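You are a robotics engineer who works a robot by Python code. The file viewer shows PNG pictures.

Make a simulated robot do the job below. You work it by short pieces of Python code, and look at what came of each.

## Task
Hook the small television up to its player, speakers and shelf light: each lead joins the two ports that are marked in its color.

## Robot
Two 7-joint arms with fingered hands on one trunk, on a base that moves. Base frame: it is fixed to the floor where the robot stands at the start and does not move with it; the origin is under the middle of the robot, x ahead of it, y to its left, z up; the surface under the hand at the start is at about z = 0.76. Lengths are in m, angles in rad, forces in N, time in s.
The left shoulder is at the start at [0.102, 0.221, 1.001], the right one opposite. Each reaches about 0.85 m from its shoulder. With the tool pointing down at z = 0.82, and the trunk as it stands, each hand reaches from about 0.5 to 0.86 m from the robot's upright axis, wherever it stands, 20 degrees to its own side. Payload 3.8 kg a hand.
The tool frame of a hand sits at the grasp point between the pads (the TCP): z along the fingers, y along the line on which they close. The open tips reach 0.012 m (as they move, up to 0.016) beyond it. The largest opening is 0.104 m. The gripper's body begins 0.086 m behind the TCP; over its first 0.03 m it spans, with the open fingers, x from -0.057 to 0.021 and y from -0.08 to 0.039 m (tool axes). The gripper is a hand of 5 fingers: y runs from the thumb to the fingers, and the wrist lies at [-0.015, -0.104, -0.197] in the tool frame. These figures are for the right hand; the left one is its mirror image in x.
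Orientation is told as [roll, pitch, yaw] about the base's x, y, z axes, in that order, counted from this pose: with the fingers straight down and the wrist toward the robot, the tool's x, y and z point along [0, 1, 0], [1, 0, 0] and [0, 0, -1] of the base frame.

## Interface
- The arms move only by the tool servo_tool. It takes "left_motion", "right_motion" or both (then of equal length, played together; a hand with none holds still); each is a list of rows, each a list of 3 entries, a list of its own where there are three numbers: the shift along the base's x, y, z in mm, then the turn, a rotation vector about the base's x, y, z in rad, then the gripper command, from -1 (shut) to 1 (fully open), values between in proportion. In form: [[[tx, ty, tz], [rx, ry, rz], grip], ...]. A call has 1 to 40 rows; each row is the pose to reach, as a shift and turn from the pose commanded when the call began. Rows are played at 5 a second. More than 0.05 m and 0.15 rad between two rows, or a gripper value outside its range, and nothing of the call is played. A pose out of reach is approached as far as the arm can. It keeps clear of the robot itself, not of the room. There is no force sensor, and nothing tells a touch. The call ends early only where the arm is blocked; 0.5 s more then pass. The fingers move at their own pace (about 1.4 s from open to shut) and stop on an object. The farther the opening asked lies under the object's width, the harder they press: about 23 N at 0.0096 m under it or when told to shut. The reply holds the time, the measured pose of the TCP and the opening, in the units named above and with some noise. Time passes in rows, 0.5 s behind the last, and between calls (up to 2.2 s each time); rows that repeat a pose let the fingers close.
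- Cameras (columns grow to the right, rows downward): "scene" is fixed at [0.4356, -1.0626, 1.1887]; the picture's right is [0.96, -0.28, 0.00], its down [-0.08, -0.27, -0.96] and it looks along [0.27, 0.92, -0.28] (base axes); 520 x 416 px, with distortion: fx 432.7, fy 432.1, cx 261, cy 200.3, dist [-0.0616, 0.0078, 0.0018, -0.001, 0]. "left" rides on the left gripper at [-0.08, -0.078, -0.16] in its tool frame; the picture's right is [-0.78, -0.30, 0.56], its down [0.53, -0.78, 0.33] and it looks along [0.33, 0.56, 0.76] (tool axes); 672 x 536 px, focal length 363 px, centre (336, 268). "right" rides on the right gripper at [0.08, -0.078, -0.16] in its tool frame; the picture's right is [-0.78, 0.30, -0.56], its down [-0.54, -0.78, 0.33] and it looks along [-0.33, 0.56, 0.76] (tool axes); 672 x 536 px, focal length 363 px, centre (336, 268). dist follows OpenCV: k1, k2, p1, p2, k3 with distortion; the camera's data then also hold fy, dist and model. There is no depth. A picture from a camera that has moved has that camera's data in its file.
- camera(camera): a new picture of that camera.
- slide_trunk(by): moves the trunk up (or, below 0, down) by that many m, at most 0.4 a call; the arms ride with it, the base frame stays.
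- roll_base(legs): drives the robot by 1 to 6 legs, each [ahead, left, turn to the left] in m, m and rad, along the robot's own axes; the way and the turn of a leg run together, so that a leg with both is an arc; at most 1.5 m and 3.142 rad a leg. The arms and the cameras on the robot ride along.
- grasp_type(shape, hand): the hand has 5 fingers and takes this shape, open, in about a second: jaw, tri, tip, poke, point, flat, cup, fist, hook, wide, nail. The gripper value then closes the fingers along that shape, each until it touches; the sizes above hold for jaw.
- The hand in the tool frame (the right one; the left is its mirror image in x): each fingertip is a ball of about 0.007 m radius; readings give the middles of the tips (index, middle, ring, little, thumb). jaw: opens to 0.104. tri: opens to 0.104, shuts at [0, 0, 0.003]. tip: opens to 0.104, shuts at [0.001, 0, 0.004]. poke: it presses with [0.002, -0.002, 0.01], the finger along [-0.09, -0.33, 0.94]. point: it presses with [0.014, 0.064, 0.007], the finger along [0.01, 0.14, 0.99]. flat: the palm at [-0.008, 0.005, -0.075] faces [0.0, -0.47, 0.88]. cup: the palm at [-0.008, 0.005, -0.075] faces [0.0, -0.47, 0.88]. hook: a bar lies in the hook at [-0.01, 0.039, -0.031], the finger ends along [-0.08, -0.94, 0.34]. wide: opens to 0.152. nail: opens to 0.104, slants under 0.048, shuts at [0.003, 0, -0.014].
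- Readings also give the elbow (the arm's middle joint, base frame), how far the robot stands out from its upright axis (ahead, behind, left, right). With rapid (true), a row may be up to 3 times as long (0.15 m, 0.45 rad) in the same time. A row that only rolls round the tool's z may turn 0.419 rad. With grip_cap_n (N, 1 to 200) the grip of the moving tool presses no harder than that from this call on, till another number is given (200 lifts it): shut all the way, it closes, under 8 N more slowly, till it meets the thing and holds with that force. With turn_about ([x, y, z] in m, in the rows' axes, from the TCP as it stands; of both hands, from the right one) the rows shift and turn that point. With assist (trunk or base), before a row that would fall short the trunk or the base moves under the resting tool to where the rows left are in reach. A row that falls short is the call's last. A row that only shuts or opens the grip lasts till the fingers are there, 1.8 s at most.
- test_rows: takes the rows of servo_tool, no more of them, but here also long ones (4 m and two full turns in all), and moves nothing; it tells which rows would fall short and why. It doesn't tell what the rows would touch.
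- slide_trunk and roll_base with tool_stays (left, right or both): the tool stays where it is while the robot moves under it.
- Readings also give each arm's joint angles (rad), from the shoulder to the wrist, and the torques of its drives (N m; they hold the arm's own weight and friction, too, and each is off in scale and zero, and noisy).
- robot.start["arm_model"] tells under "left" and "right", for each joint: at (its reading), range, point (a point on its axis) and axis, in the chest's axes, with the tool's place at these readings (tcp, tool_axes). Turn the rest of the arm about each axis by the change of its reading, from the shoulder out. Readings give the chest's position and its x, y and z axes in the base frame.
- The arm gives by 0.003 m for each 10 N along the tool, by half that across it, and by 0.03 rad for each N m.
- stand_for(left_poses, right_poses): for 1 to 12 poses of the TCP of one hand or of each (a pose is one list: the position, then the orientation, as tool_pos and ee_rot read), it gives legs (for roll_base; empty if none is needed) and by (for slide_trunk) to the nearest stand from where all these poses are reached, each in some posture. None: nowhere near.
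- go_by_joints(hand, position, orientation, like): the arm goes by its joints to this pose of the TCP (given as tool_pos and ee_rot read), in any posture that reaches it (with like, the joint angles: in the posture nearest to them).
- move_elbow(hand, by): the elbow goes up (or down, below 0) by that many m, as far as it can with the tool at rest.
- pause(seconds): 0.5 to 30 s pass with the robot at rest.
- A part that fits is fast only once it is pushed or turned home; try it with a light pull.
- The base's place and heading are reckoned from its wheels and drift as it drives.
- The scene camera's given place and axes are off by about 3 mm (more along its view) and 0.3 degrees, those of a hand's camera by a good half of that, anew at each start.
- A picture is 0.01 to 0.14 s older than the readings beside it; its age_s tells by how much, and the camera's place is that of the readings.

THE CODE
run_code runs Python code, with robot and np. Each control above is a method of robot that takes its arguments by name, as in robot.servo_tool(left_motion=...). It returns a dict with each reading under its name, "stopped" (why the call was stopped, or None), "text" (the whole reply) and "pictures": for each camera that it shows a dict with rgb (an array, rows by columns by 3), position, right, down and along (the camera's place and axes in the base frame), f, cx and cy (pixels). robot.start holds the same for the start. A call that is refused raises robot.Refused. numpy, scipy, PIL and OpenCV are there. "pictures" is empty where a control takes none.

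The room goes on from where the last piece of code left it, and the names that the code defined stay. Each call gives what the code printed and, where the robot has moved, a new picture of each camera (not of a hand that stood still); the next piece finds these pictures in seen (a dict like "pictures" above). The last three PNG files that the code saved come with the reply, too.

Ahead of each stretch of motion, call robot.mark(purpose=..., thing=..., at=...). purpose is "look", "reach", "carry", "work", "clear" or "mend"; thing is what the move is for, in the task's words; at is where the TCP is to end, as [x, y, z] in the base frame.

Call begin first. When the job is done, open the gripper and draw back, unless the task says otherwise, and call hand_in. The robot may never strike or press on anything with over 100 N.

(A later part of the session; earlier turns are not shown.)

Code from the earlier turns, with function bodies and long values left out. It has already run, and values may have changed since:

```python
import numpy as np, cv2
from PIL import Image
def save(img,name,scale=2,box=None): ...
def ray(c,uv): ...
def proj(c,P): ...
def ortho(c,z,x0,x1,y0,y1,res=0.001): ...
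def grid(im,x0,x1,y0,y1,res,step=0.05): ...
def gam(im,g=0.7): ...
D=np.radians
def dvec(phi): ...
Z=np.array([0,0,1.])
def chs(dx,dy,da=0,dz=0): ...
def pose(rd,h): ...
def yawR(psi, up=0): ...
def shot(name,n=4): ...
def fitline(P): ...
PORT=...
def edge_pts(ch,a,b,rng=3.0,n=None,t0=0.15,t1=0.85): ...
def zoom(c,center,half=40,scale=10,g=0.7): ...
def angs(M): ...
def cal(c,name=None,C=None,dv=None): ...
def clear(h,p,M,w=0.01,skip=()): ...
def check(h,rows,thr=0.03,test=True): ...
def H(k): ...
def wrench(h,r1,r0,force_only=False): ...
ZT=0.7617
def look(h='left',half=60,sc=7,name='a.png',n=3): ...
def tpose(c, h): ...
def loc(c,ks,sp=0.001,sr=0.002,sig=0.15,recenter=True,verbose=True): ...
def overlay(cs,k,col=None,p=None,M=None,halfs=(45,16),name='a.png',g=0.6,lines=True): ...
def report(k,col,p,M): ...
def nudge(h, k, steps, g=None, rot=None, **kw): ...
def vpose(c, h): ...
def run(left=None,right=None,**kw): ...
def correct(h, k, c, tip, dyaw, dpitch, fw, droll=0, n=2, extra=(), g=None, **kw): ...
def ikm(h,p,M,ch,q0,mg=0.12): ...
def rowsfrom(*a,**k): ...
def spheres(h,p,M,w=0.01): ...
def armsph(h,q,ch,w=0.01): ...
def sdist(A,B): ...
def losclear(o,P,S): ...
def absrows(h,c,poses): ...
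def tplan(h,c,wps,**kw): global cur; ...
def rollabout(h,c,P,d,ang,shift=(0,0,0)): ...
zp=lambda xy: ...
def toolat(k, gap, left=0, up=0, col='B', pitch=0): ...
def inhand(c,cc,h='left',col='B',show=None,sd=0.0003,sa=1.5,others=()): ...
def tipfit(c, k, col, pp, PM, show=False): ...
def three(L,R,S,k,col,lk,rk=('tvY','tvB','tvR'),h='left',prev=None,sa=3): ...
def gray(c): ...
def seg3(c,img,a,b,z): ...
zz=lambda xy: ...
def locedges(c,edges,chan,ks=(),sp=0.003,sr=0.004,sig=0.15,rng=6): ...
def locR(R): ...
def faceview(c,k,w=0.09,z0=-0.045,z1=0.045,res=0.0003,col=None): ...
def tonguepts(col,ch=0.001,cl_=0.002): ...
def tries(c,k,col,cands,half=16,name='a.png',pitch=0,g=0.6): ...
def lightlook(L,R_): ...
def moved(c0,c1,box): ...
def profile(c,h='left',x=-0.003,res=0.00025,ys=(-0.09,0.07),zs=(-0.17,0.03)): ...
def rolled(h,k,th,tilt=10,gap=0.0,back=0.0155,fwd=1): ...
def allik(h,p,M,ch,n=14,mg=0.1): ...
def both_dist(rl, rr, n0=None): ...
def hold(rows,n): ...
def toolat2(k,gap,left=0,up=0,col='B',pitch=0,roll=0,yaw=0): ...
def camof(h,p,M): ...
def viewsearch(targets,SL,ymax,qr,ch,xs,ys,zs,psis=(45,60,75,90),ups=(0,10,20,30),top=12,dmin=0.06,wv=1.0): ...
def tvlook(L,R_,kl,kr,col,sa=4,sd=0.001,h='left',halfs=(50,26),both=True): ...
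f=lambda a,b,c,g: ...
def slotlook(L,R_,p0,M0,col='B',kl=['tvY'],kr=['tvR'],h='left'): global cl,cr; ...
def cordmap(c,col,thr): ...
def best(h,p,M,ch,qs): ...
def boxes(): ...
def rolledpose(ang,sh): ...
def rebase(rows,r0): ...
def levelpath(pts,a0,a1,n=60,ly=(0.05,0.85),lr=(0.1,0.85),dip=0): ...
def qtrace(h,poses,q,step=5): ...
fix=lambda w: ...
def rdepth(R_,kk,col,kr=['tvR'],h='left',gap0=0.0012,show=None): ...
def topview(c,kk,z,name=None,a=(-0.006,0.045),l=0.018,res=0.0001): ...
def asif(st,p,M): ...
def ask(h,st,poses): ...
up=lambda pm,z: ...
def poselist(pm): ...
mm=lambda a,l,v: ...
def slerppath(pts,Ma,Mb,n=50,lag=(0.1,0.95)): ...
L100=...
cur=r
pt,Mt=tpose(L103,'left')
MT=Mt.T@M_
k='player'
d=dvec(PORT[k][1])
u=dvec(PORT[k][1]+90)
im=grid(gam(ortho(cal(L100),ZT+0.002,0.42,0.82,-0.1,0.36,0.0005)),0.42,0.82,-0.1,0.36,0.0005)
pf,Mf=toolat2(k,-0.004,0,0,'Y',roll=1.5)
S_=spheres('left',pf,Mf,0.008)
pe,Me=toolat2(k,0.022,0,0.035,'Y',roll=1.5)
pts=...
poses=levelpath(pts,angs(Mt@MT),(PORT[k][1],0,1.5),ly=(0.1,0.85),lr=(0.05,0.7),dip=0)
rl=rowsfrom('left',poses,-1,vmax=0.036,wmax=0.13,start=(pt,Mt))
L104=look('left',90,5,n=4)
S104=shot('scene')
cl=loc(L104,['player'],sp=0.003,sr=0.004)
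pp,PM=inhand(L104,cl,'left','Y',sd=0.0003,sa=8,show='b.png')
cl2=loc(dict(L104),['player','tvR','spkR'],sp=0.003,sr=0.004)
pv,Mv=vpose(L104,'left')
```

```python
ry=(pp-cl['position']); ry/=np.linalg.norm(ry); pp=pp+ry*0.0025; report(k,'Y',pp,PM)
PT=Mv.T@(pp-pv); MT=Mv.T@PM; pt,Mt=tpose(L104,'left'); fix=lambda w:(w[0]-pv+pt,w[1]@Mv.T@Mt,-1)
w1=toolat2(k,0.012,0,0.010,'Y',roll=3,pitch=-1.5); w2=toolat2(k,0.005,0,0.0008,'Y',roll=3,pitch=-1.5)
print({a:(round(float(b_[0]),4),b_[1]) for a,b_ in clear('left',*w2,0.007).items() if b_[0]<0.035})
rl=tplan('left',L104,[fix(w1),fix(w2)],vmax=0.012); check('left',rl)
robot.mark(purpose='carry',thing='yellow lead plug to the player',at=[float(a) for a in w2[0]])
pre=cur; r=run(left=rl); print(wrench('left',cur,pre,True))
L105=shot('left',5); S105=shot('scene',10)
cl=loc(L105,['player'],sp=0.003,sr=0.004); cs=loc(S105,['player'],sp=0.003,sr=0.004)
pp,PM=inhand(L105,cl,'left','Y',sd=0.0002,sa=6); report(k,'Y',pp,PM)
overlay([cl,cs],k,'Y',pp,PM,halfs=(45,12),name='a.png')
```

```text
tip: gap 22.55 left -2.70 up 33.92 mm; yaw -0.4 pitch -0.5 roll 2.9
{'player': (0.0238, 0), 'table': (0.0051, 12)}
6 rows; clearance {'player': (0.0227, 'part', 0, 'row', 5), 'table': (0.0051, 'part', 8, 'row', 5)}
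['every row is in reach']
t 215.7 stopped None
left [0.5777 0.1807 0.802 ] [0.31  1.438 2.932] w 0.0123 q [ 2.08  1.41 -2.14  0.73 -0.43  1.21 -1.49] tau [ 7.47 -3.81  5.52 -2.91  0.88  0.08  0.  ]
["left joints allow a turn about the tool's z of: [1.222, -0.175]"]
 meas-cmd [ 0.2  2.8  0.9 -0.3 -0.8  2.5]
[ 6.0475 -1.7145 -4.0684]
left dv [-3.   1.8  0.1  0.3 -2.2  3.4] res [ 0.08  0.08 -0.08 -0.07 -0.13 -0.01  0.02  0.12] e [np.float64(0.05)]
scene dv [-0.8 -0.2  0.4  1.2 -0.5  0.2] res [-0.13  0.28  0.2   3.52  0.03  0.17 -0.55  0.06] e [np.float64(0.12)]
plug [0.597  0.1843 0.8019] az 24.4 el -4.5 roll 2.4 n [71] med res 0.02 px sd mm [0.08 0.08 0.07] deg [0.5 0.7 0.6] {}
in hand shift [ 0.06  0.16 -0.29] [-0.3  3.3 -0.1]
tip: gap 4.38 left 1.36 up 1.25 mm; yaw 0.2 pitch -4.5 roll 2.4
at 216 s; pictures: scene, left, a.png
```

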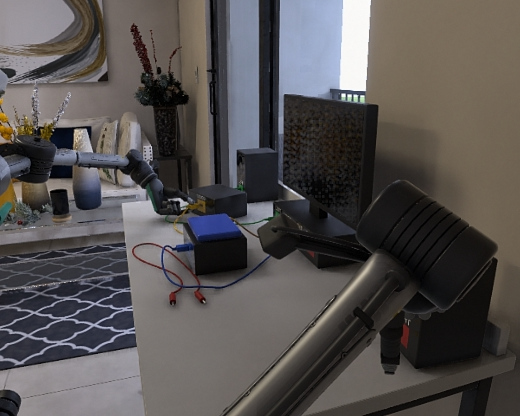

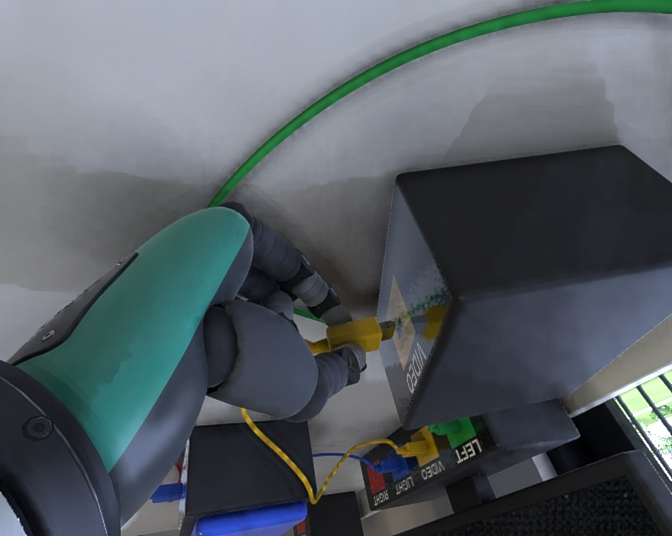

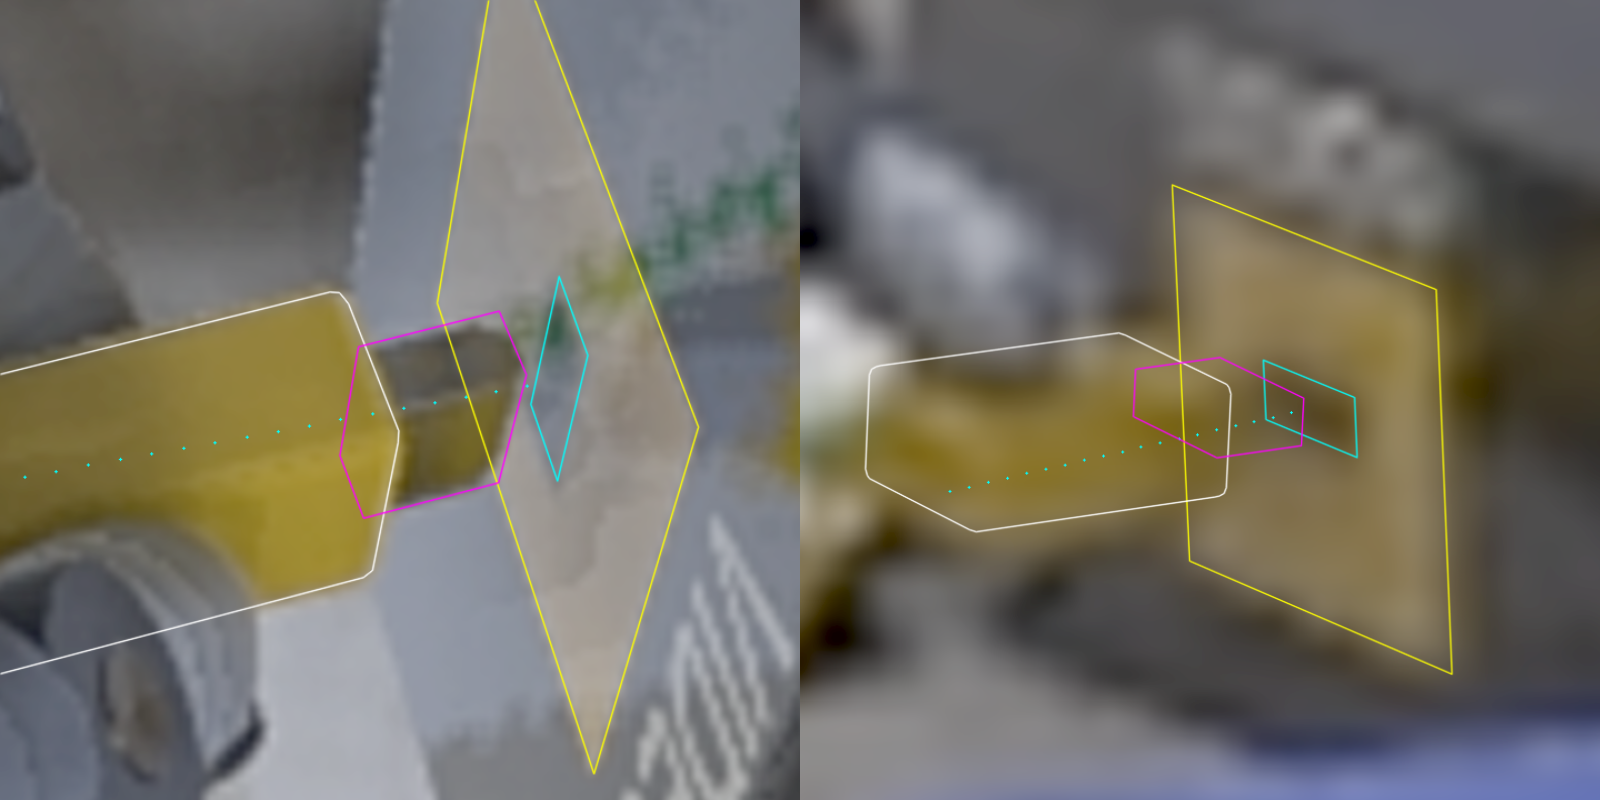

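```python
robot.mark(purpose='work',thing='yellow lead plug into the player',at=[0.589,0.185,0.801])
pre=cur
r=correct('left',k,L105,(4.4,1.25,1.1),0,-1.5,2.0,n=2,extra=(4.0,6.0))
print(wrench('left',cur,pre,True))
L106=shot('left',5); S106=shot('scene',10)
cl=loc(L106,['player'],sp=0.003,sr=0.004); cs=cal(S106,dv=S105['dv'])
pp,PM=inhand(L106,cl,'left','Y',sd=0.0002,sa=6); report(k,'Y',pp,PM)
overlay([cl,cs],k,'Y',pp,PM,halfs=(45,12),name='a.png')
a,T_=zoom(cl,proj(cl,H(k)-0.004*d),24,16,0.6); Image.fromarray(a).save('b.png')
```

```text
t 216.8 stopped None
left [0.5832 0.1815 0.8004] [0.213 1.454 2.834] w 0.0123 q [ 2.04  1.39 -2.13  0.7  -0.38  1.2  -1.52] tau [ 8.04 -3.04  5.81 -2.32  0.88 -0.31  0.15]
["left joints allow a turn about the tool's z of: [1.222, -0.175]"]
 meas-cmd [-0.3  2.3  1.1 -3.4  4.6  0.7]
[-1.9414 -0.9989  0.7934]
left dv [ 28.7  -9.   71.4   0.4 149.   -7.5] res [-0.23 -2.37  5.64  6.65  0.61  0.34 -0.19 -1.07] e [np.float64(0.59)]
plug [0.6329 0.1436 0.7473] az 16.5 el -6.0 roll 4.2 n [112] med res 0.05 px sd mm [0.08 0.07 0.06] deg [0.4 0.5 0.9] {}
in hand shift [-0.51 -0.3   0.38] [ 0.4  0.6 -1.2]
tip: gap -11.60 left -51.72 up -53.57 mm; yaw -7.7 pitch -6.0 roll 4.2
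at 217 s; pictures: scene, left, a.png, b.png
```

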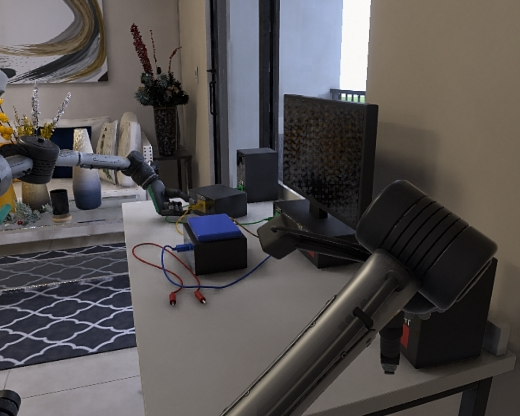

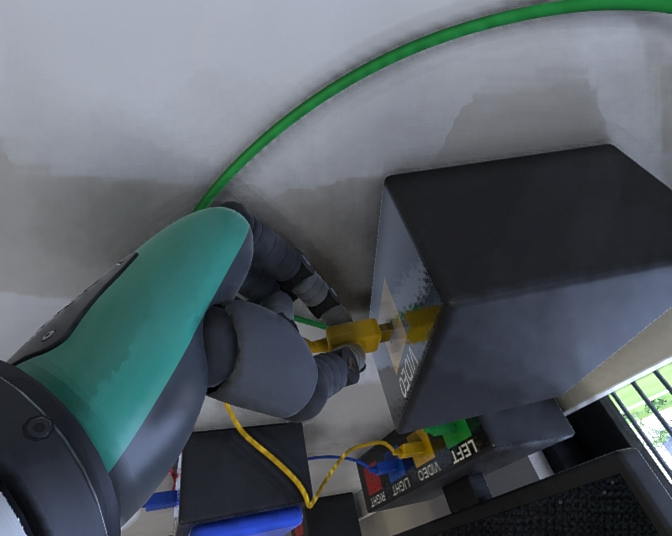

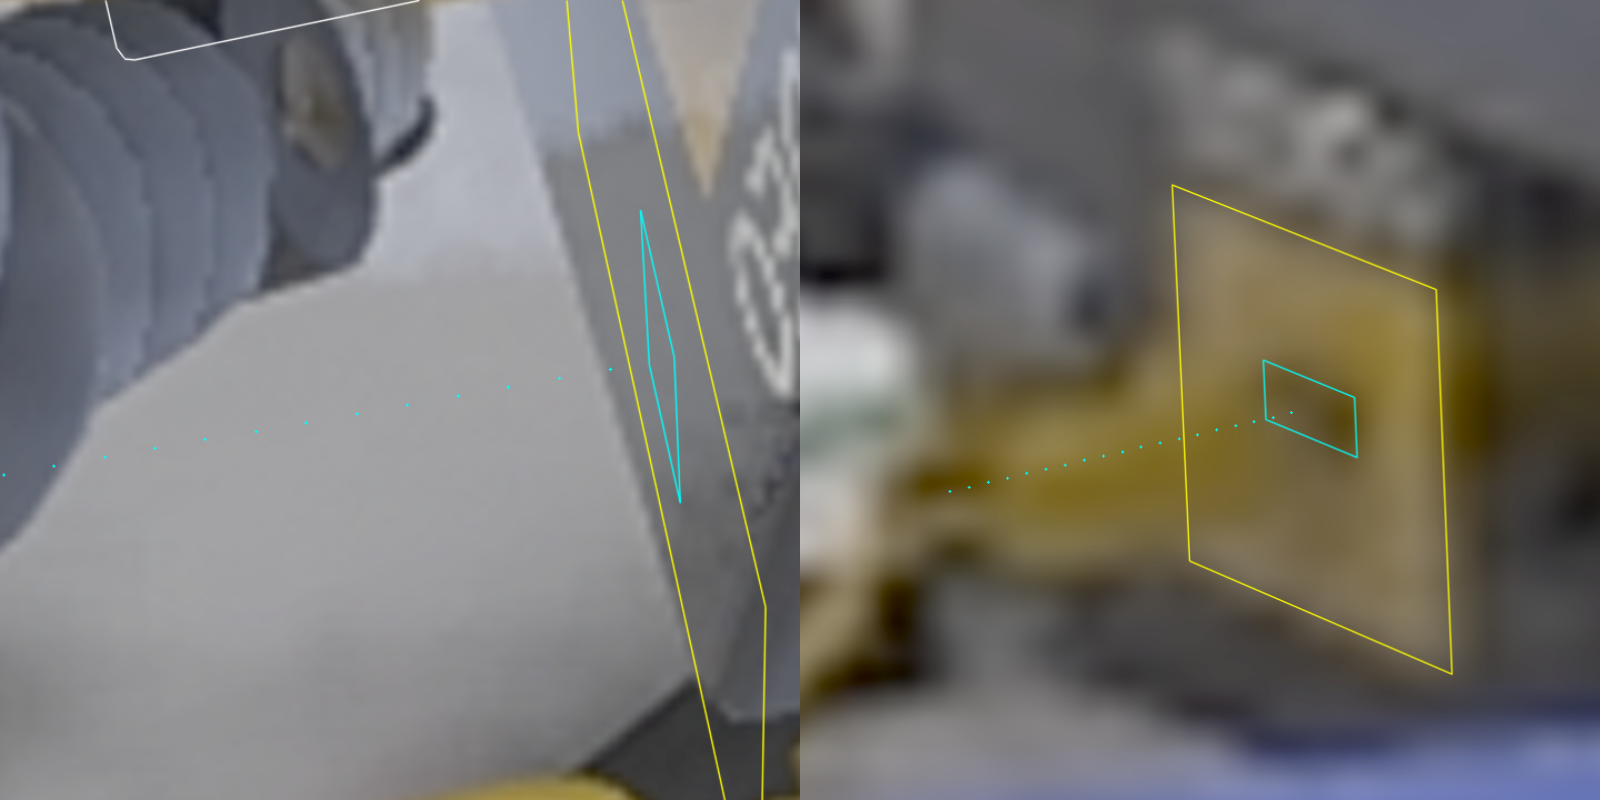

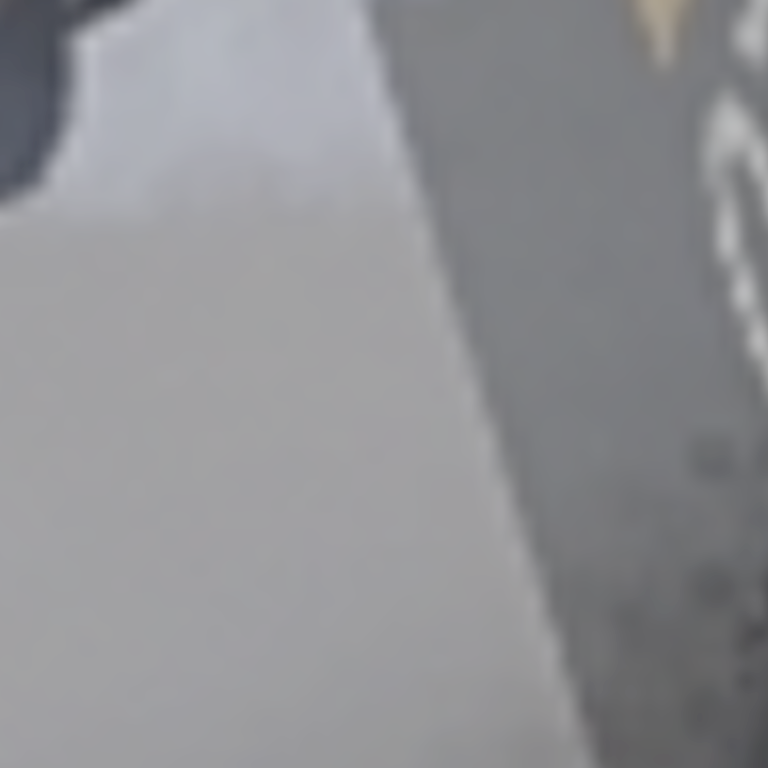

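```python
def onplane(c,uv,P,n):
    o,v=ray(c,np.array(uv,float)); return o+v*((P-o)@n)/(v@n)
c5=cal(L105); g5=gray(L105).astype(float)
def mkedge(c,g,a,b,P,n):
    l=fitline(edge_pts(g,np.array(a,float),np.array(b,float),rng=4,t0=0.05,t1=0.95)[0])[0]
    f=lambda q:np.array(q,float)-l[:2]*(l[:2]@q+l[2])
    return [onplane(c,f(np.array(a,float)),P,n),onplane(c,f(np.array(b,float)),P,n)]
PE=[mkedge(c5,g5,(402,184),(450,288),H(k),d),mkedge(c5,g5,(396,186),(381,280),H(k),d),mkedge(c5,g5,(381,358),(392,392),H(k),d),mkedge(c5,g5,(412,173),(610,148),np.array([0,0,ZT]),Z)]
for E in PE: print(((np.array(E)-H(k))@np.c_[d,u,Z]*1000).round(1).tolist())
def plloc(L):
    g=gray(L).astype(float); return locedges(L,PE,[g]*len(PE),[],sp=0.002,sr=0.003,rng=8)
print(L105['dv']); plloc(dict(L105))
cl=plloc(L106)
pp,PM=inhand(L106,cl,'left','Y',sd=0.0002,sa=6); report(k,'Y',pp,PM)
overlay([cl,cs],k,'Y',pp,PM,halfs=(45,12),name='a.png')
a,T_=zoom(cl,proj(cl,H(k)-0.004*d),24,16,0.6); Image.fromarray(a).save('b.png')
```

```text
[[-0.0, 74.2, -29.2], [0.0, 71.9, 28.4]]
[[-0.0, 69.3, -35.4], [-0.0, -5.5, -37.9]]
[[-0.0, -71.7, -16.4], [-0.0, -70.9, 9.9]]
[[8.8, 74.1, -38.3], [112.3, 74.2, -38.3]]
[-0.003   0.0018  0.0001  0.0003 -0.0022  0.0034]
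left dv [ -1.9   5.5  -0.7 -20.6   2.7   0.1] res [-0.08  0.13  0.43 -0.27  0.08 -0.04  0.11 -0.19]
left dv [ -0.8   2.9  -1.3 -14.    3.3  -2.3] res [-0.2   0.17  0.21 -0.22  0.28 -0.18  0.12 -0.15]
plug [0.602  0.185  0.8001] az 22.8 el -1.3 roll 4.1 n [62] med res 0.06 px sd mm [0.09 0.08 0.09] deg [0.6 1.1 0.9] {}
in hand shift [-0.54 -0.27  0.3 ] [ 0.6  1.1 -1.5]
tip: gap -0.54 left -0.24 up -0.02 mm; yaw -1.4 pitch -1.3 roll 4.1
at 217 s; pictures: a.png, b.png
```

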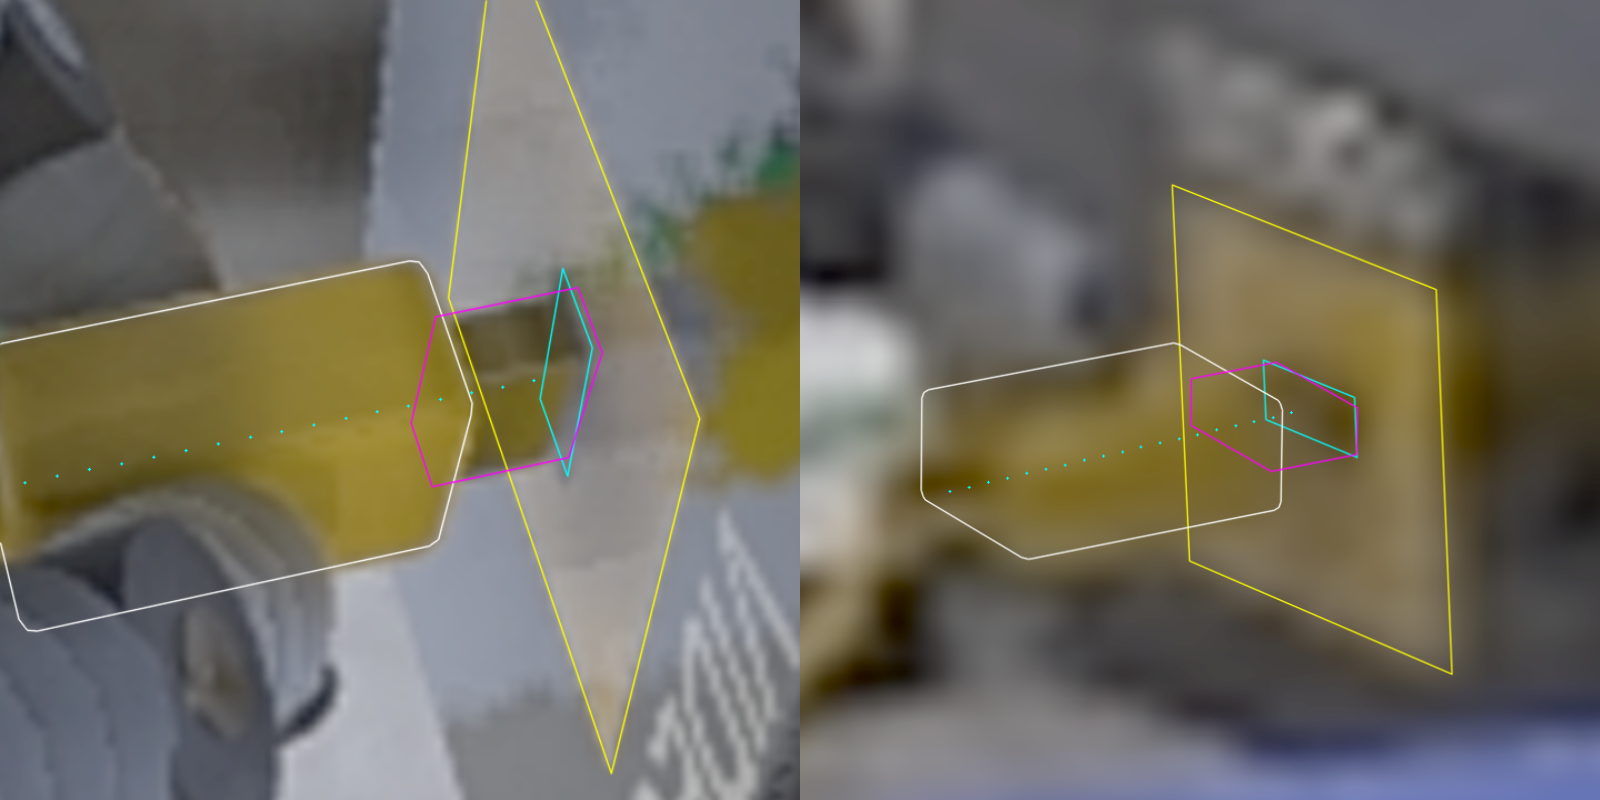

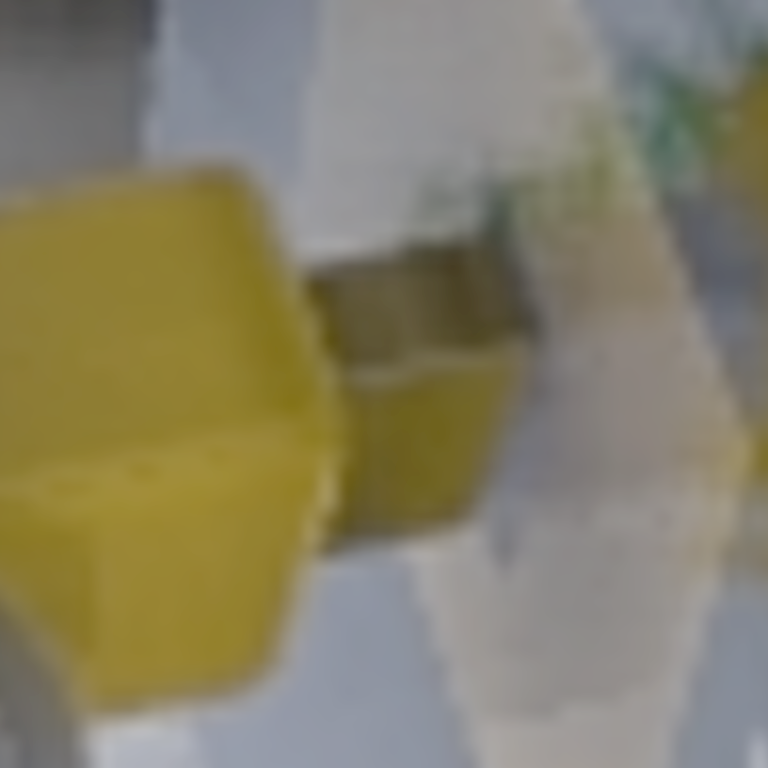

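```python
r=nudge('left',k,[(2.5,-0.4,0),(5,-0.8,0)])
print(wrench('left',cur,pre,True),cur['left_fingertips'])
def pllook(name):
    global cl
    L=shot('left',5); globals()[name]=L; cl=plloc(L)
    pp,PM=inhand(L,cl,'left','Y',sd=0.0003,sa=6); report(k,'Y',pp,PM)
    overlay([cl,cl],k,'Y',pp,PM,halfs=(45,45),name='a.png'); im=np.array(Image.open('a.png'))
    a,T_=zoom(cl,proj(cl,H(k)-0.004*d),25,16,0.6); im[:,800:]=a; Image.fromarray(im).save('a.png'); return pp,PM
pp,PM=pllook('L107')
```

```text
t 217.8 stopped None
left [0.5867 0.1822 0.7992] [0.162 1.455 2.783] w 0.0124 q [ 2.02  1.37 -2.13  0.67 -0.36  1.2  -1.54] tau [ 9.34 -4.71  6.55 -1.97  1.3  -0.97  0.11]
["left joints allow a turn about the tool's z of: [1.222, 0.0]"]
 meas-cmd [-1.7  1.6 -0.1  1.8  1.7  0.4]
[-6.5887 -1.6962  0.8681] [[-0.0007, 0.0086, 0.003], [0.008, -0.002, -0.0592], [0.0259, -0.004, -0.0646], [0.0368, -0.0061, -0.0711], [-0.0007, -0.0122, 0.002]]
left dv [ -1.5   3.4  -0.6 -14.5   7.1  -1.9] res [-0.18  0.14  0.28 -0.43  0.1  -0.06  0.16 -0.19]
plug [0.6038 0.1851 0.7993] az 23.7 el -0.3 roll 4.3 n [55] med res 0.02 px sd mm [0.09 0.1  0.09] deg [0.7 0.6 0.9] {}
in hand shift [-1.01 -0.26  0.1 ] [ 0.5  0.4 -0.2]
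tip: gap -2.19 left -0.76 up -0.75 mm; yaw -0.5 pitch -0.3 roll 4.3
at 218 s; pictures: scene, left, a.png
```

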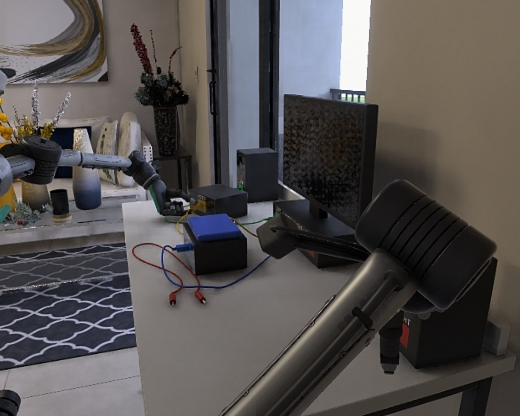

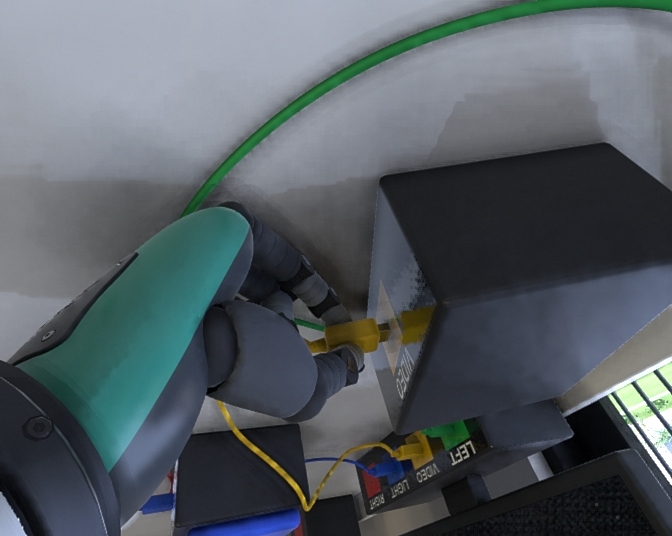

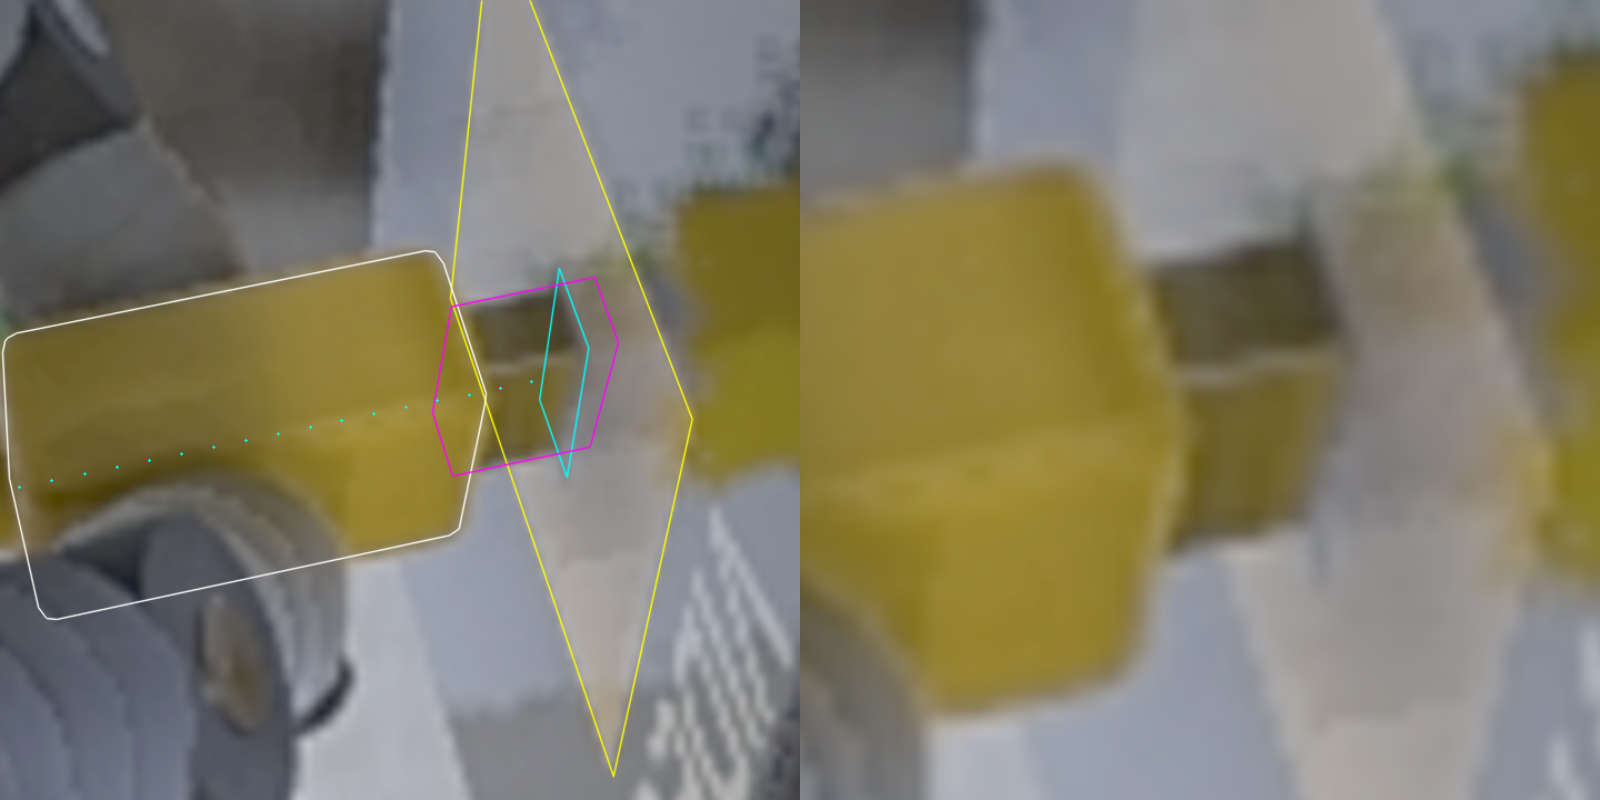

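```python
r=nudge('left',k,[(2.3,-0.1,0.3),(4.6,-0.2,0.6),(7,-0.2,0.8)])
print(wrench('left',cur,pre,True),cur['left_fingertips'])
pp,PM=pllook('L108'); S108=shot('scene',6); print(moved(S105,S108,(205,180,250,220)))
```

```text
t 218.8 stopped None
left [0.592  0.1839 0.7996] [0.165 1.451 2.783] w 0.0124 q [ 1.98  1.32 -2.12  0.59 -0.32  1.23 -1.56] tau [ 9.66 -3.2   6.45 -3.5   1.36 -1.13  0.12]
["left joints allow a turn about the tool's z of: [0.873, 0.0]"]
 meas-cmd [-2.9  0.7 -0.5  2.9  5.6 -2.6]
[-4.3021 -3.6713 -1.2021] [[-0.0007, 0.0086, 0.003], [0.008, -0.002, -0.0592], [0.0259, -0.004, -0.0646], [0.0368, -0.0061, -0.0711], [0.0008, -0.0127, 0.0009]]
left dv [ -0.8   3.7   0.1 -18.4  -1.6  -9.1] res [-0.1   0.29  1.49 -0.21  1.31 -1.26  0.   -0.08]
plug [0.6114 0.1874 0.7974] az 23.5 el 0.2 roll 3.5 n [65] med res 0.03 px sd mm [0.08 0.09 0.09] deg [0.4 1.2 0.9] {}
in hand shift [-1.45 -0.42  0.22] [-0.6  0.4 -0.5]
tip: gap -10.06 left -1.79 up -2.49 mm; yaw -0.7 pitch 0.2 roll 3.5
[1.38 0.02]
at 219 s; pictures: scene, left, a.png
```

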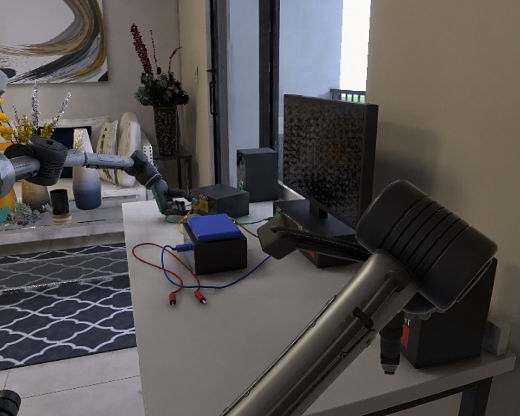

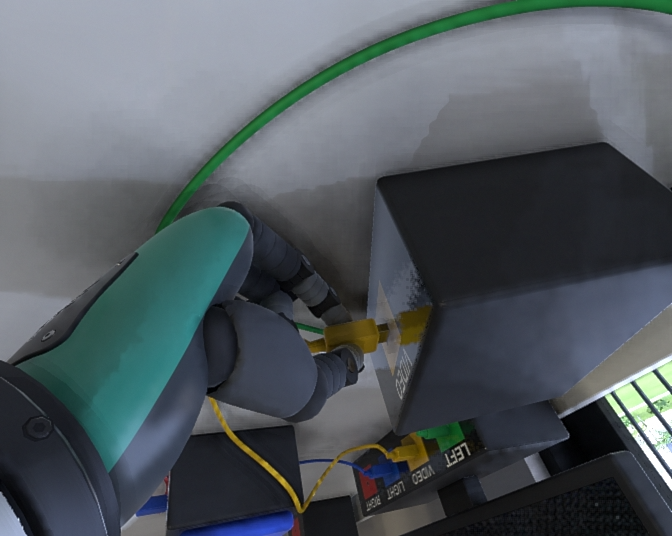

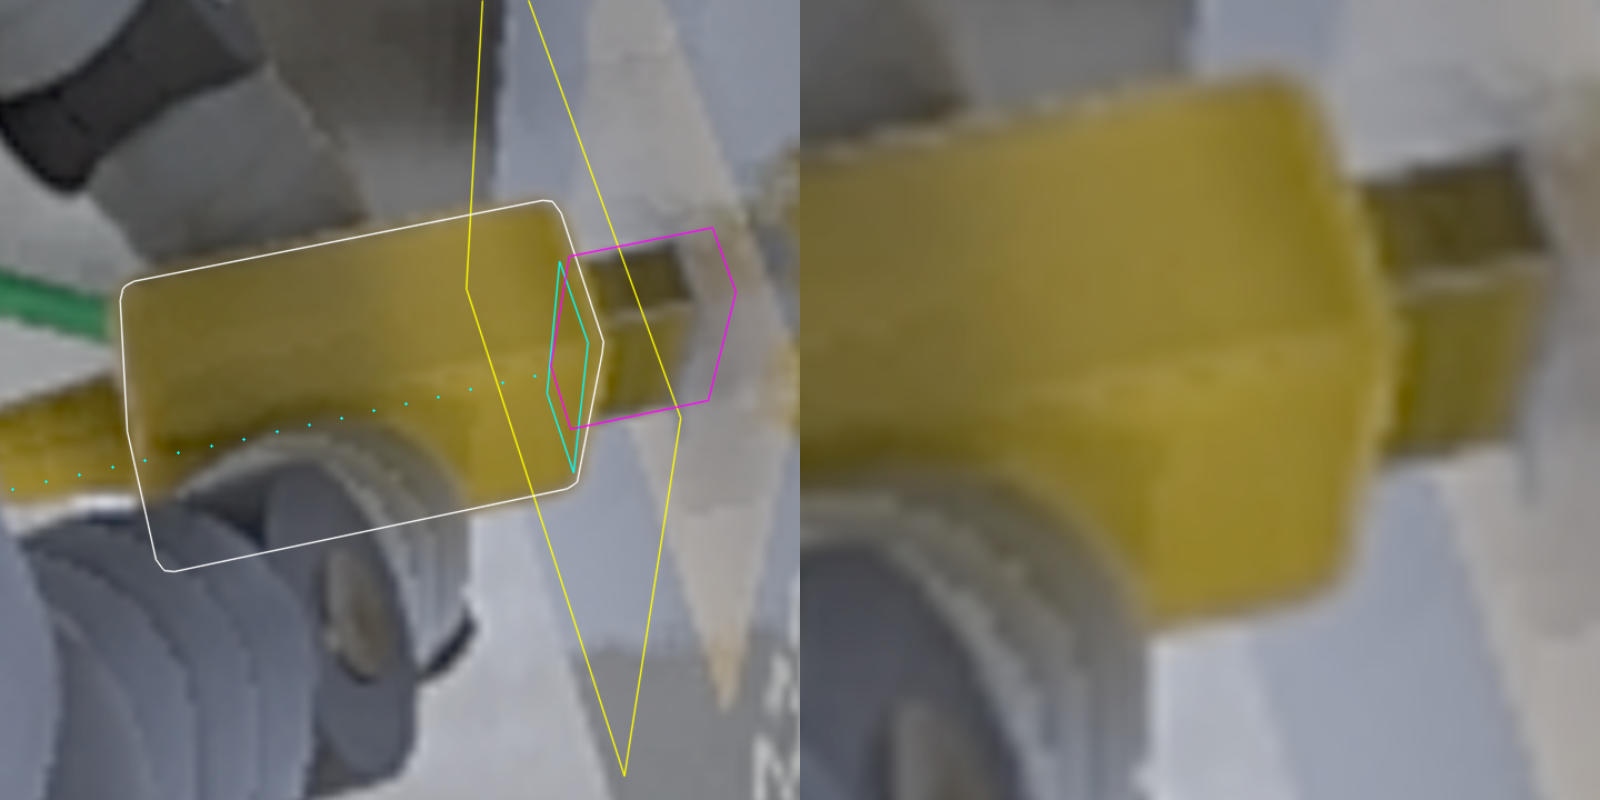

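```python
ql=np.array(cur['left_joint angles']); qr=np.array(cur['right_joint angles']); pL,ML=pose(cur,'left')
Hn=H(k)+d*0.006
for st in[(0.02,-0.2,0),(0.02,-0.15,0),(0.02,-0.1,0),(0.02,-0.05,0),(0.02,-0.2,15),(0.02,-0.15,15),(0.02,-0.25,25),(0.0,-0.1,10)]:
    c_=chs(st[0],st[1],D(st[2])); q,e=ikm('left',pL,ML,c_,np.array([2.3,1.7,-2.0,1.6,-1.1,1.0,-1.1])); SL,_,_,JL=armsph('left',q,c_); print(st,'L',round(e,3),q.round(2),JL[3].round(2))
    for psi,up_ in((25,20),(45,20),(45,35),(65,30)):
        P=Hn+d*0.035-u*0.01; P[2]=0.833+0.01; M=yawR(psi,up_); q2,e2=ikm('right',P,M,c_,np.array([1.6,0.1,-1.1,1.2,0.9,-1.2,0.3])); SR=armsph('right',q2,c_)[0]; c2=camof('right',P,M); v=c2['position']-Hn
        print('     R',psi,up_,round(e2,3),q2.round(2),'d %.2f'%sdist(SL,SR),'cam a,l,v',(np.array([-v@d,v@u,v[2]])).round(2),'px',proj(c2,Hn).round(),'los %.3f'%losclear(c2['position'],Hn-d*0.004,spheres('right',P,M,0.01)[:23]).min())
```

```text
(0.02, -0.2, 0) L 0.0 [ 2.15  1.73 -2.01  1.95 -1.32  0.65 -0.47] [0.11 0.31 0.98]
     R 25 20 0.094 [ 1.84 -0.28 -1.57  1.09  0.58 -0.89  1.24] d 0.06 cam a,l,v [0.09 0.07 0.17] px [253. 418.] los 0.037
     R 45 20 0.071 [ 1.85 -0.28 -1.57  0.99  0.84 -0.63  0.83] d 0.05 cam a,l,v [0.11 0.02 0.17] px [237. 398.] los 0.039
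     R 45 35 0.047 [ 1.74 -0.28 -1.57  1.01  0.35 -0.52  1.17] d 0.04 cam a,l,v [0.14 0.01 0.13] px [240. 410.] los 0.040
     R 65 30 0.05 [ 1.79 -0.28 -1.57  0.85  1.41 -0.31  0.06] d 0.04 cam a,l,v [ 0.13 -0.05  0.14] px [228. 384.] los 0.041
(0.02, -0.15, 0) L 0.0 [ 2.22  1.68 -2.09  2.07 -1.53  0.61 -0.21] [0.12 0.36 0.98]
     R 25 20 0.053 [ 1.86 -0.28 -1.57  1.06  0.62 -0.94  1.21] d 0.04 cam a,l,v [0.09 0.07 0.17] px [253. 418.] los 0.037
     R 45 20 0.03 [ 1.87 -0.28 -1.57  0.94  0.93 -0.66  0.74] d 0.03 cam a,l,v [0.11 0.02 0.17] px [237. 398.] los 0.039
     R 45 35 0.004 [ 1.76 -0.28 -1.57  0.97  0.43 -0.53  1.1 ] d 0.04 cam a,l,v [0.14 0.01 0.13] px [240. 410.] los 0.040
     R 65 30 0.01 [ 1.81 -0.28 -1.57  0.78  1.68 -0.35 -0.2 ] d 0.04 cam a,l,v [ 0.13 -0.05  0.14] px [228. 384.] los 0.041
(0.02, -0.1, 0) L 0.0 [ 2.21  1.6  -2.11  2.16 -1.75  0.58  0.08] [0.14 0.41 0.99]
     R 25 20 0.012 [ 1.87 -0.28 -1.57  1.04  0.67 -0.98  1.16] d 0.02 cam a,l,v [0.09 0.07 0.17] px [253. 418.] los 0.037
     R 45 20 0.0 [ 1.78 -0.23 -1.42  0.98  0.87 -0.76  0.61] d 0.04 cam a,l,v [0.11 0.02 0.17] px [237. 398.] los 0.039
     R 45 35 0.0 [ 1.53 -0.13 -1.29  1.2   0.35 -0.65  0.8 ] d 0.04 cam a,l,v [0.14 0.01 0.13] px [240. 410.] los 0.040
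     R 65 30 0.0 [ 1.56 -0.17 -1.15  0.97  1.21 -0.59 -0.21] d 0.04 cam a,l,v [ 0.13 -0.05  0.14] px [228. 384.] los 0.041
(0.02, -0.05, 0) L 0.0 [ 2.13  1.49 -2.04  2.23 -1.98  0.58  0.4 ] [0.17 0.46 1.  ]
     R 25 20 0.0 [ 1.72 -0.15 -1.39  1.21  0.51 -1.11  1.04] d 0.02 cam a,l,v [0.09 0.07 0.17] px [253. 418.] los 0.037
     R 45 20 0.0 [ 1.67 -0.06 -1.3   1.22  0.78 -0.86  0.57] d 0.04 cam a,l,v [0.11 0.02 0.17] px [237. 398.] los 0.039
     R 45 35 0.0 [ 1.43  0.02 -1.19  1.4   0.36 -0.71  0.68] d 0.04 cam a,l,v [0.14 0.01 0.13] px [240. 410.] los 0.040
     R 65 30 0.0 [ 1.53  0.01 -1.15  1.18  1.21 -0.62 -0.16] d 0.04 cam a,l,v [ 0.13 -0.05  0.14] px [228. 384.] los 0.041
(0.02, -0.2, 15) L 0.0 [ 2.12  1.21 -2.04  1.79 -1.19  0.53 -0.45] [0.12 0.33 1.02]
     R 25 20 0.007 [ 1.88 -0.28 -1.57  0.82  0.66 -1.03  1.19] d 0.02 cam a,l,v [0.09 0.07 0.17] px [253. 418.] los 0.037
     R 45 20 0.0 [ 1.66 -0.21 -1.16  0.88  0.58 -0.88  0.61] d 0.04 cam a,l,v [0.11 0.02 0.17] px [237. 398.] los 0.039
     R 45 35 0.0 [ 1.54 -0.07 -1.23  1.12  0.21 -0.73  0.93] d 0.04 cam a,l,v [0.14 0.01 0.13] px [240. 410.] los 0.040
     R 65 30 0.0 [ 1.64 -0.04 -1.25  0.96  1.06 -0.52  0.11] d 0.04 cam a,l,v [ 0.13 -0.05  0.14] px [228. 384.] los 0.041
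(0.02, -0.15, 15) L 0.0 [ 2.13  1.16 -2.05  1.89 -1.42  0.48 -0.16] [0.13 0.37 1.02]
     R 25 20 0.0 [ 1.6  -0.15 -1.16  1.1   0.27 -1.22  1.  ] d 0.02 cam a,l,v [0.09 0.07 0.17] px [253. 418.] los 0.037
     R 45 20 0.0 [ 1.59 -0.01 -1.14  1.18  0.56 -0.97  0.63] d 0.04 cam a,l,v [0.11 0.02 0.17] px [237. 398.] los 0.039
     R 45 35 0.0 [ 1.42  0.08 -1.12  1.37  0.2  -0.81  0.82] d 0.04 cam a,l,v [0.14 0.01 0.13] px [240. 410.] los 0.040
     R 65 30 0.0 [ 1.46  0.09 -1.02  1.21  0.91 -0.67  0.06] d 0.04 cam a,l,v [ 0.13 -0.05  0.14] px [228. 384.] los 0.041
(0.02, -0.25, 25) L 0.0 [ 2.09  0.89 -2.05  1.49 -0.83  0.57 -0.79] [0.11 0.27 1.03]
     R 25 20 0.0 [ 1.67 -0.28 -1.09  0.72  0.2  -1.13  1.01] d 0.02 cam a,l,v [0.09 0.07 0.17] px [253. 418.] los 0.037
     R 45 20 0.0 [ 1.63 -0.1  -1.08  0.9   0.48 -0.93  0.65] d 0.04 cam a,l,v [0.11 0.02 0.17] px [237. 398.] los 0.039
     R 45 35 0.0 [ 1.5   0.02 -1.12  1.14  0.12 -0.8   0.93] d 0.04 cam a,l,v [0.14 0.01 0.13] px [240. 410.] los 0.040
     R 65 30 0.0 [ 1.55  0.06 -1.06  1.01  0.84 -0.6   0.18] d 0.04 cam a,l,v [ 0.13 -0.05  0.14] px [228. 384.] los 0.041
(0.0, -0.1, 10) L 0.0 [ 2.1   1.19 -2.02  1.96 -1.68  0.5   0.13] [0.15 0.42 1.01]
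     R 25 20 0.0 [ 1.6  -0.11 -1.18  1.14  0.33 -1.17  0.95] d 0.02 cam a,l,v [0.09 0.07 0.17] px [253. 418.] los 0.037
     R 45 20 0.0 [ 1.59 -0.   -1.14  1.18  0.64 -0.93  0.54] d 0.04 cam a,l,v [0.11 0.02 0.17] px [237. 398.] los 0.039
     R 45 35 0.0 [ 1.45  0.1  -1.15  1.37  0.3  -0.73  0.76] d 0.04 cam a,l,v [0.14 0.01 0.13] px [240. 410.] los 0.040
     R 65 30 0.0 [ 1.47  0.08 -1.01  1.17  1.07 -0.67 -0.12] d 0.04 cam a,l,v [ 0.13 -0.05  0.14] px [228. 384.] los 0.041
at 219 s; pictures: none, as the robot has not moved
```

```python
for st in[(0.02,-0.11,0),(0.02,-0.08,0),(0.02,-0.05,0)]:
    c_=chs(st[0],st[1],D(st[2])); q,e=ikm('left',pL,ML,c_,np.array([2.3,1.7,-2.0,1.6,-1.1,1.0,-1.1])); SL,_,_,JL=armsph('left',q,c_); print(st,'L',round(e,3),q.round(2),JL[3].round(2))
    for psi,up_,a_,l_ in((55,15,0.04,-0.025),(65,15,0.04,-0.025),(65,20,0.04,-0.03),(75,20,0.035,-0.03)):
        P=Hn+d*a_+u*l_; P[2]=0.833+0.01; M=yawR(psi,up_); q2,e2=ikm('right',P,M,c_,np.array([1.6,0.1,-1.1,1.2,0.9,-1.2,0.3])); SR,_,_,JR=armsph('right',q2,c_); c2=camof('right',P,M); v=c2['position']-Hn
        print('     R',psi,up_,round(e2,3),q2.round(2),'elbow',JR[3].round(2),'d %.3f'%sdist(SL,SR),'cam',(np.array([-v@d,v@u,v[2]])).round(2),'px',proj(c2,Hn).round(),'los %.3f'%min(losclear(c2['position'],Hn-d*0.002,spheres('right',P,M,0.01)[:23]).min(),9),'losL %.3f'%losclear(c2['position'],Hn-d*0.002,SL[:23]).min())
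print(robot.roll_base.__doc__)
```

```text
(0.02, -0.11, 0) L 0.0 [ 2.22  1.62 -2.11  2.15 -1.7   0.58  0.02] [0.14 0.4  0.99]
     R 55 15 0.004 [ 1.91 -0.28 -1.57  0.76  1.47 -0.67  0.14] elbow [ 0.39 -0.22  1.  ] d 0.048 cam [ 0.1  -0.02  0.18] px [209. 363.] los 0.047 losL 0.004
     R 65 15 0.01 [ 1.91 -0.28 -1.57  0.69  1.78 -0.67 -0.26] elbow [ 0.39 -0.22  1.  ] d 0.048 cam [ 0.1  -0.04  0.18] px [209. 348.] los 0.047 losL 0.004
     R 65 20 0.0 [ 1.72 -0.28 -1.21  0.71  1.4  -0.73 -0.3 ] elbow [ 0.39 -0.22  0.96] d 0.054 cam [ 0.11 -0.05  0.17] px [203. 345.] los 0.047 losL 0.003
     R 75 20 0.004 [ 1.88 -0.28 -1.57  0.59  2.14 -0.69 -0.72] elbow [ 0.39 -0.22  1.  ] d 0.050 cam [ 0.11 -0.08  0.17] px [216. 331.] los 0.046 losL 0.005
(0.02, -0.08, 0) L 0.0 [ 2.17  1.56 -2.08  2.19 -1.84  0.58  0.21] [0.15 0.43 0.99]
     R 55 15 0.0 [ 1.75 -0.19 -1.28  0.9   1.15 -0.82  0.12] elbow [ 0.4  -0.22  0.97] d 0.050 cam [ 0.1  -0.02  0.18] px [209. 363.] los 0.047 losL 0.004
     R 65 15 0.0 [ 1.74 -0.23 -1.21  0.77  1.38 -0.84 -0.26] elbow [ 0.4  -0.21  0.97] d 0.051 cam [ 0.1  -0.04  0.18] px [209. 348.] los 0.047 losL 0.004
     R 65 20 0.0 [ 1.7  -0.14 -1.23  0.9   1.38 -0.74 -0.23] elbow [ 0.4  -0.23  0.95] d 0.054 cam [ 0.11 -0.05  0.17] px [203. 345.] los 0.047 losL 0.003
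     R 75 20 0.0 [ 1.65 -0.22 -1.03  0.74  1.47 -0.89 -0.61] elbow [ 0.4  -0.21  0.95] d 0.052 cam [ 0.11 -0.08  0.17] px [216. 331.] los 0.046 losL 0.005
(0.02, -0.05, 0) L 0.0 [ 2.13  1.49 -2.04  2.23 -1.98  0.58  0.4 ] [0.17 0.46 1.  ]
     R 55 15 0.0 [ 1.71 -0.08 -1.25  1.05  1.12 -0.85  0.14] elbow [ 0.41 -0.22  0.96] d 0.050 cam [ 0.1  -0.02  0.18] px [209. 363.] los 0.047 losL 0.004
     R 65 15 0.0 [ 1.7  -0.11 -1.18  0.93  1.33 -0.88 -0.22] elbow [ 0.4  -0.21  0.95] d 0.051 cam [ 0.1  -0.04  0.18] px [209. 348.] los 0.047 losL 0.004
     R 65 20 0.0 [ 1.63 -0.05 -1.14  1.03  1.29 -0.81 -0.22] elbow [ 0.4  -0.23  0.93] d 0.054 cam [ 0.11 -0.05  0.17] px [203. 345.] los 0.047 losL 0.003
     R 75 20 0.0 [ 1.56 -0.14 -0.92  0.9   1.34 -0.97 -0.58] elbow [ 0.4  -0.21  0.92] d 0.052 cam [ 0.11 -0.08  0.17] px [216. 331.] los 0.046 losL 0.005
None
at 219 s; pictures: none, as the robot has not moved
```

```python
robot.mark(purpose='mend',thing='the player slid: get the other hand to it to steady it',at=[0.57,0.175,0.82])
r=nudge('left',k,[(-5,0,0),(-12,0,2),(-20,0,11),(-23,0,18)])
L109=shot('left',5); cl=loc(L109,['player'],sp=0.008,sr=0.01); pp,PM=inhand(L109,cl,'left','Y',sd=0.0003,sa=6); report(k,'Y',pp,PM)
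```

```text
t 220.0 stopped None
left [0.5742 0.1748 0.8168] [0.154 1.453 2.773] w 0.0124 q [ 2.15  1.49 -2.1   0.84 -0.55  1.18 -1.43] tau [ 6.37 -4.88  6.6  -1.47  0.86  0.03  0.02]
["left joints allow a turn about the tool's z of: [1.396, -0.175]"]
 meas-cmd [ 0.3  1.  -1.3  3.4  3.2 -1.7]
left dv [  0.3  -1.6 -27.9  31.9  38.8  -4.5] res [-0.1  -0.29  1.08  0.28  0.17  0.08 -0.28 -2.61] e [np.float64(0.34)]
plug [0.5766 0.1926 0.837 ] az 21.7 el -2.2 roll 1.7 n [93] med res 0.04 px sd mm [0.09 0.09 0.08] deg [0.4 0.7 0.6] {}
in hand shift [-0.15 -0.1   0.15] [ 0.   1.2 -0.3]
tip: gap 19.59 left 16.90 up 36.72 mm; yaw -2.5 pitch -2.2 roll 1.7
at 220 s; pictures: scene, left
```

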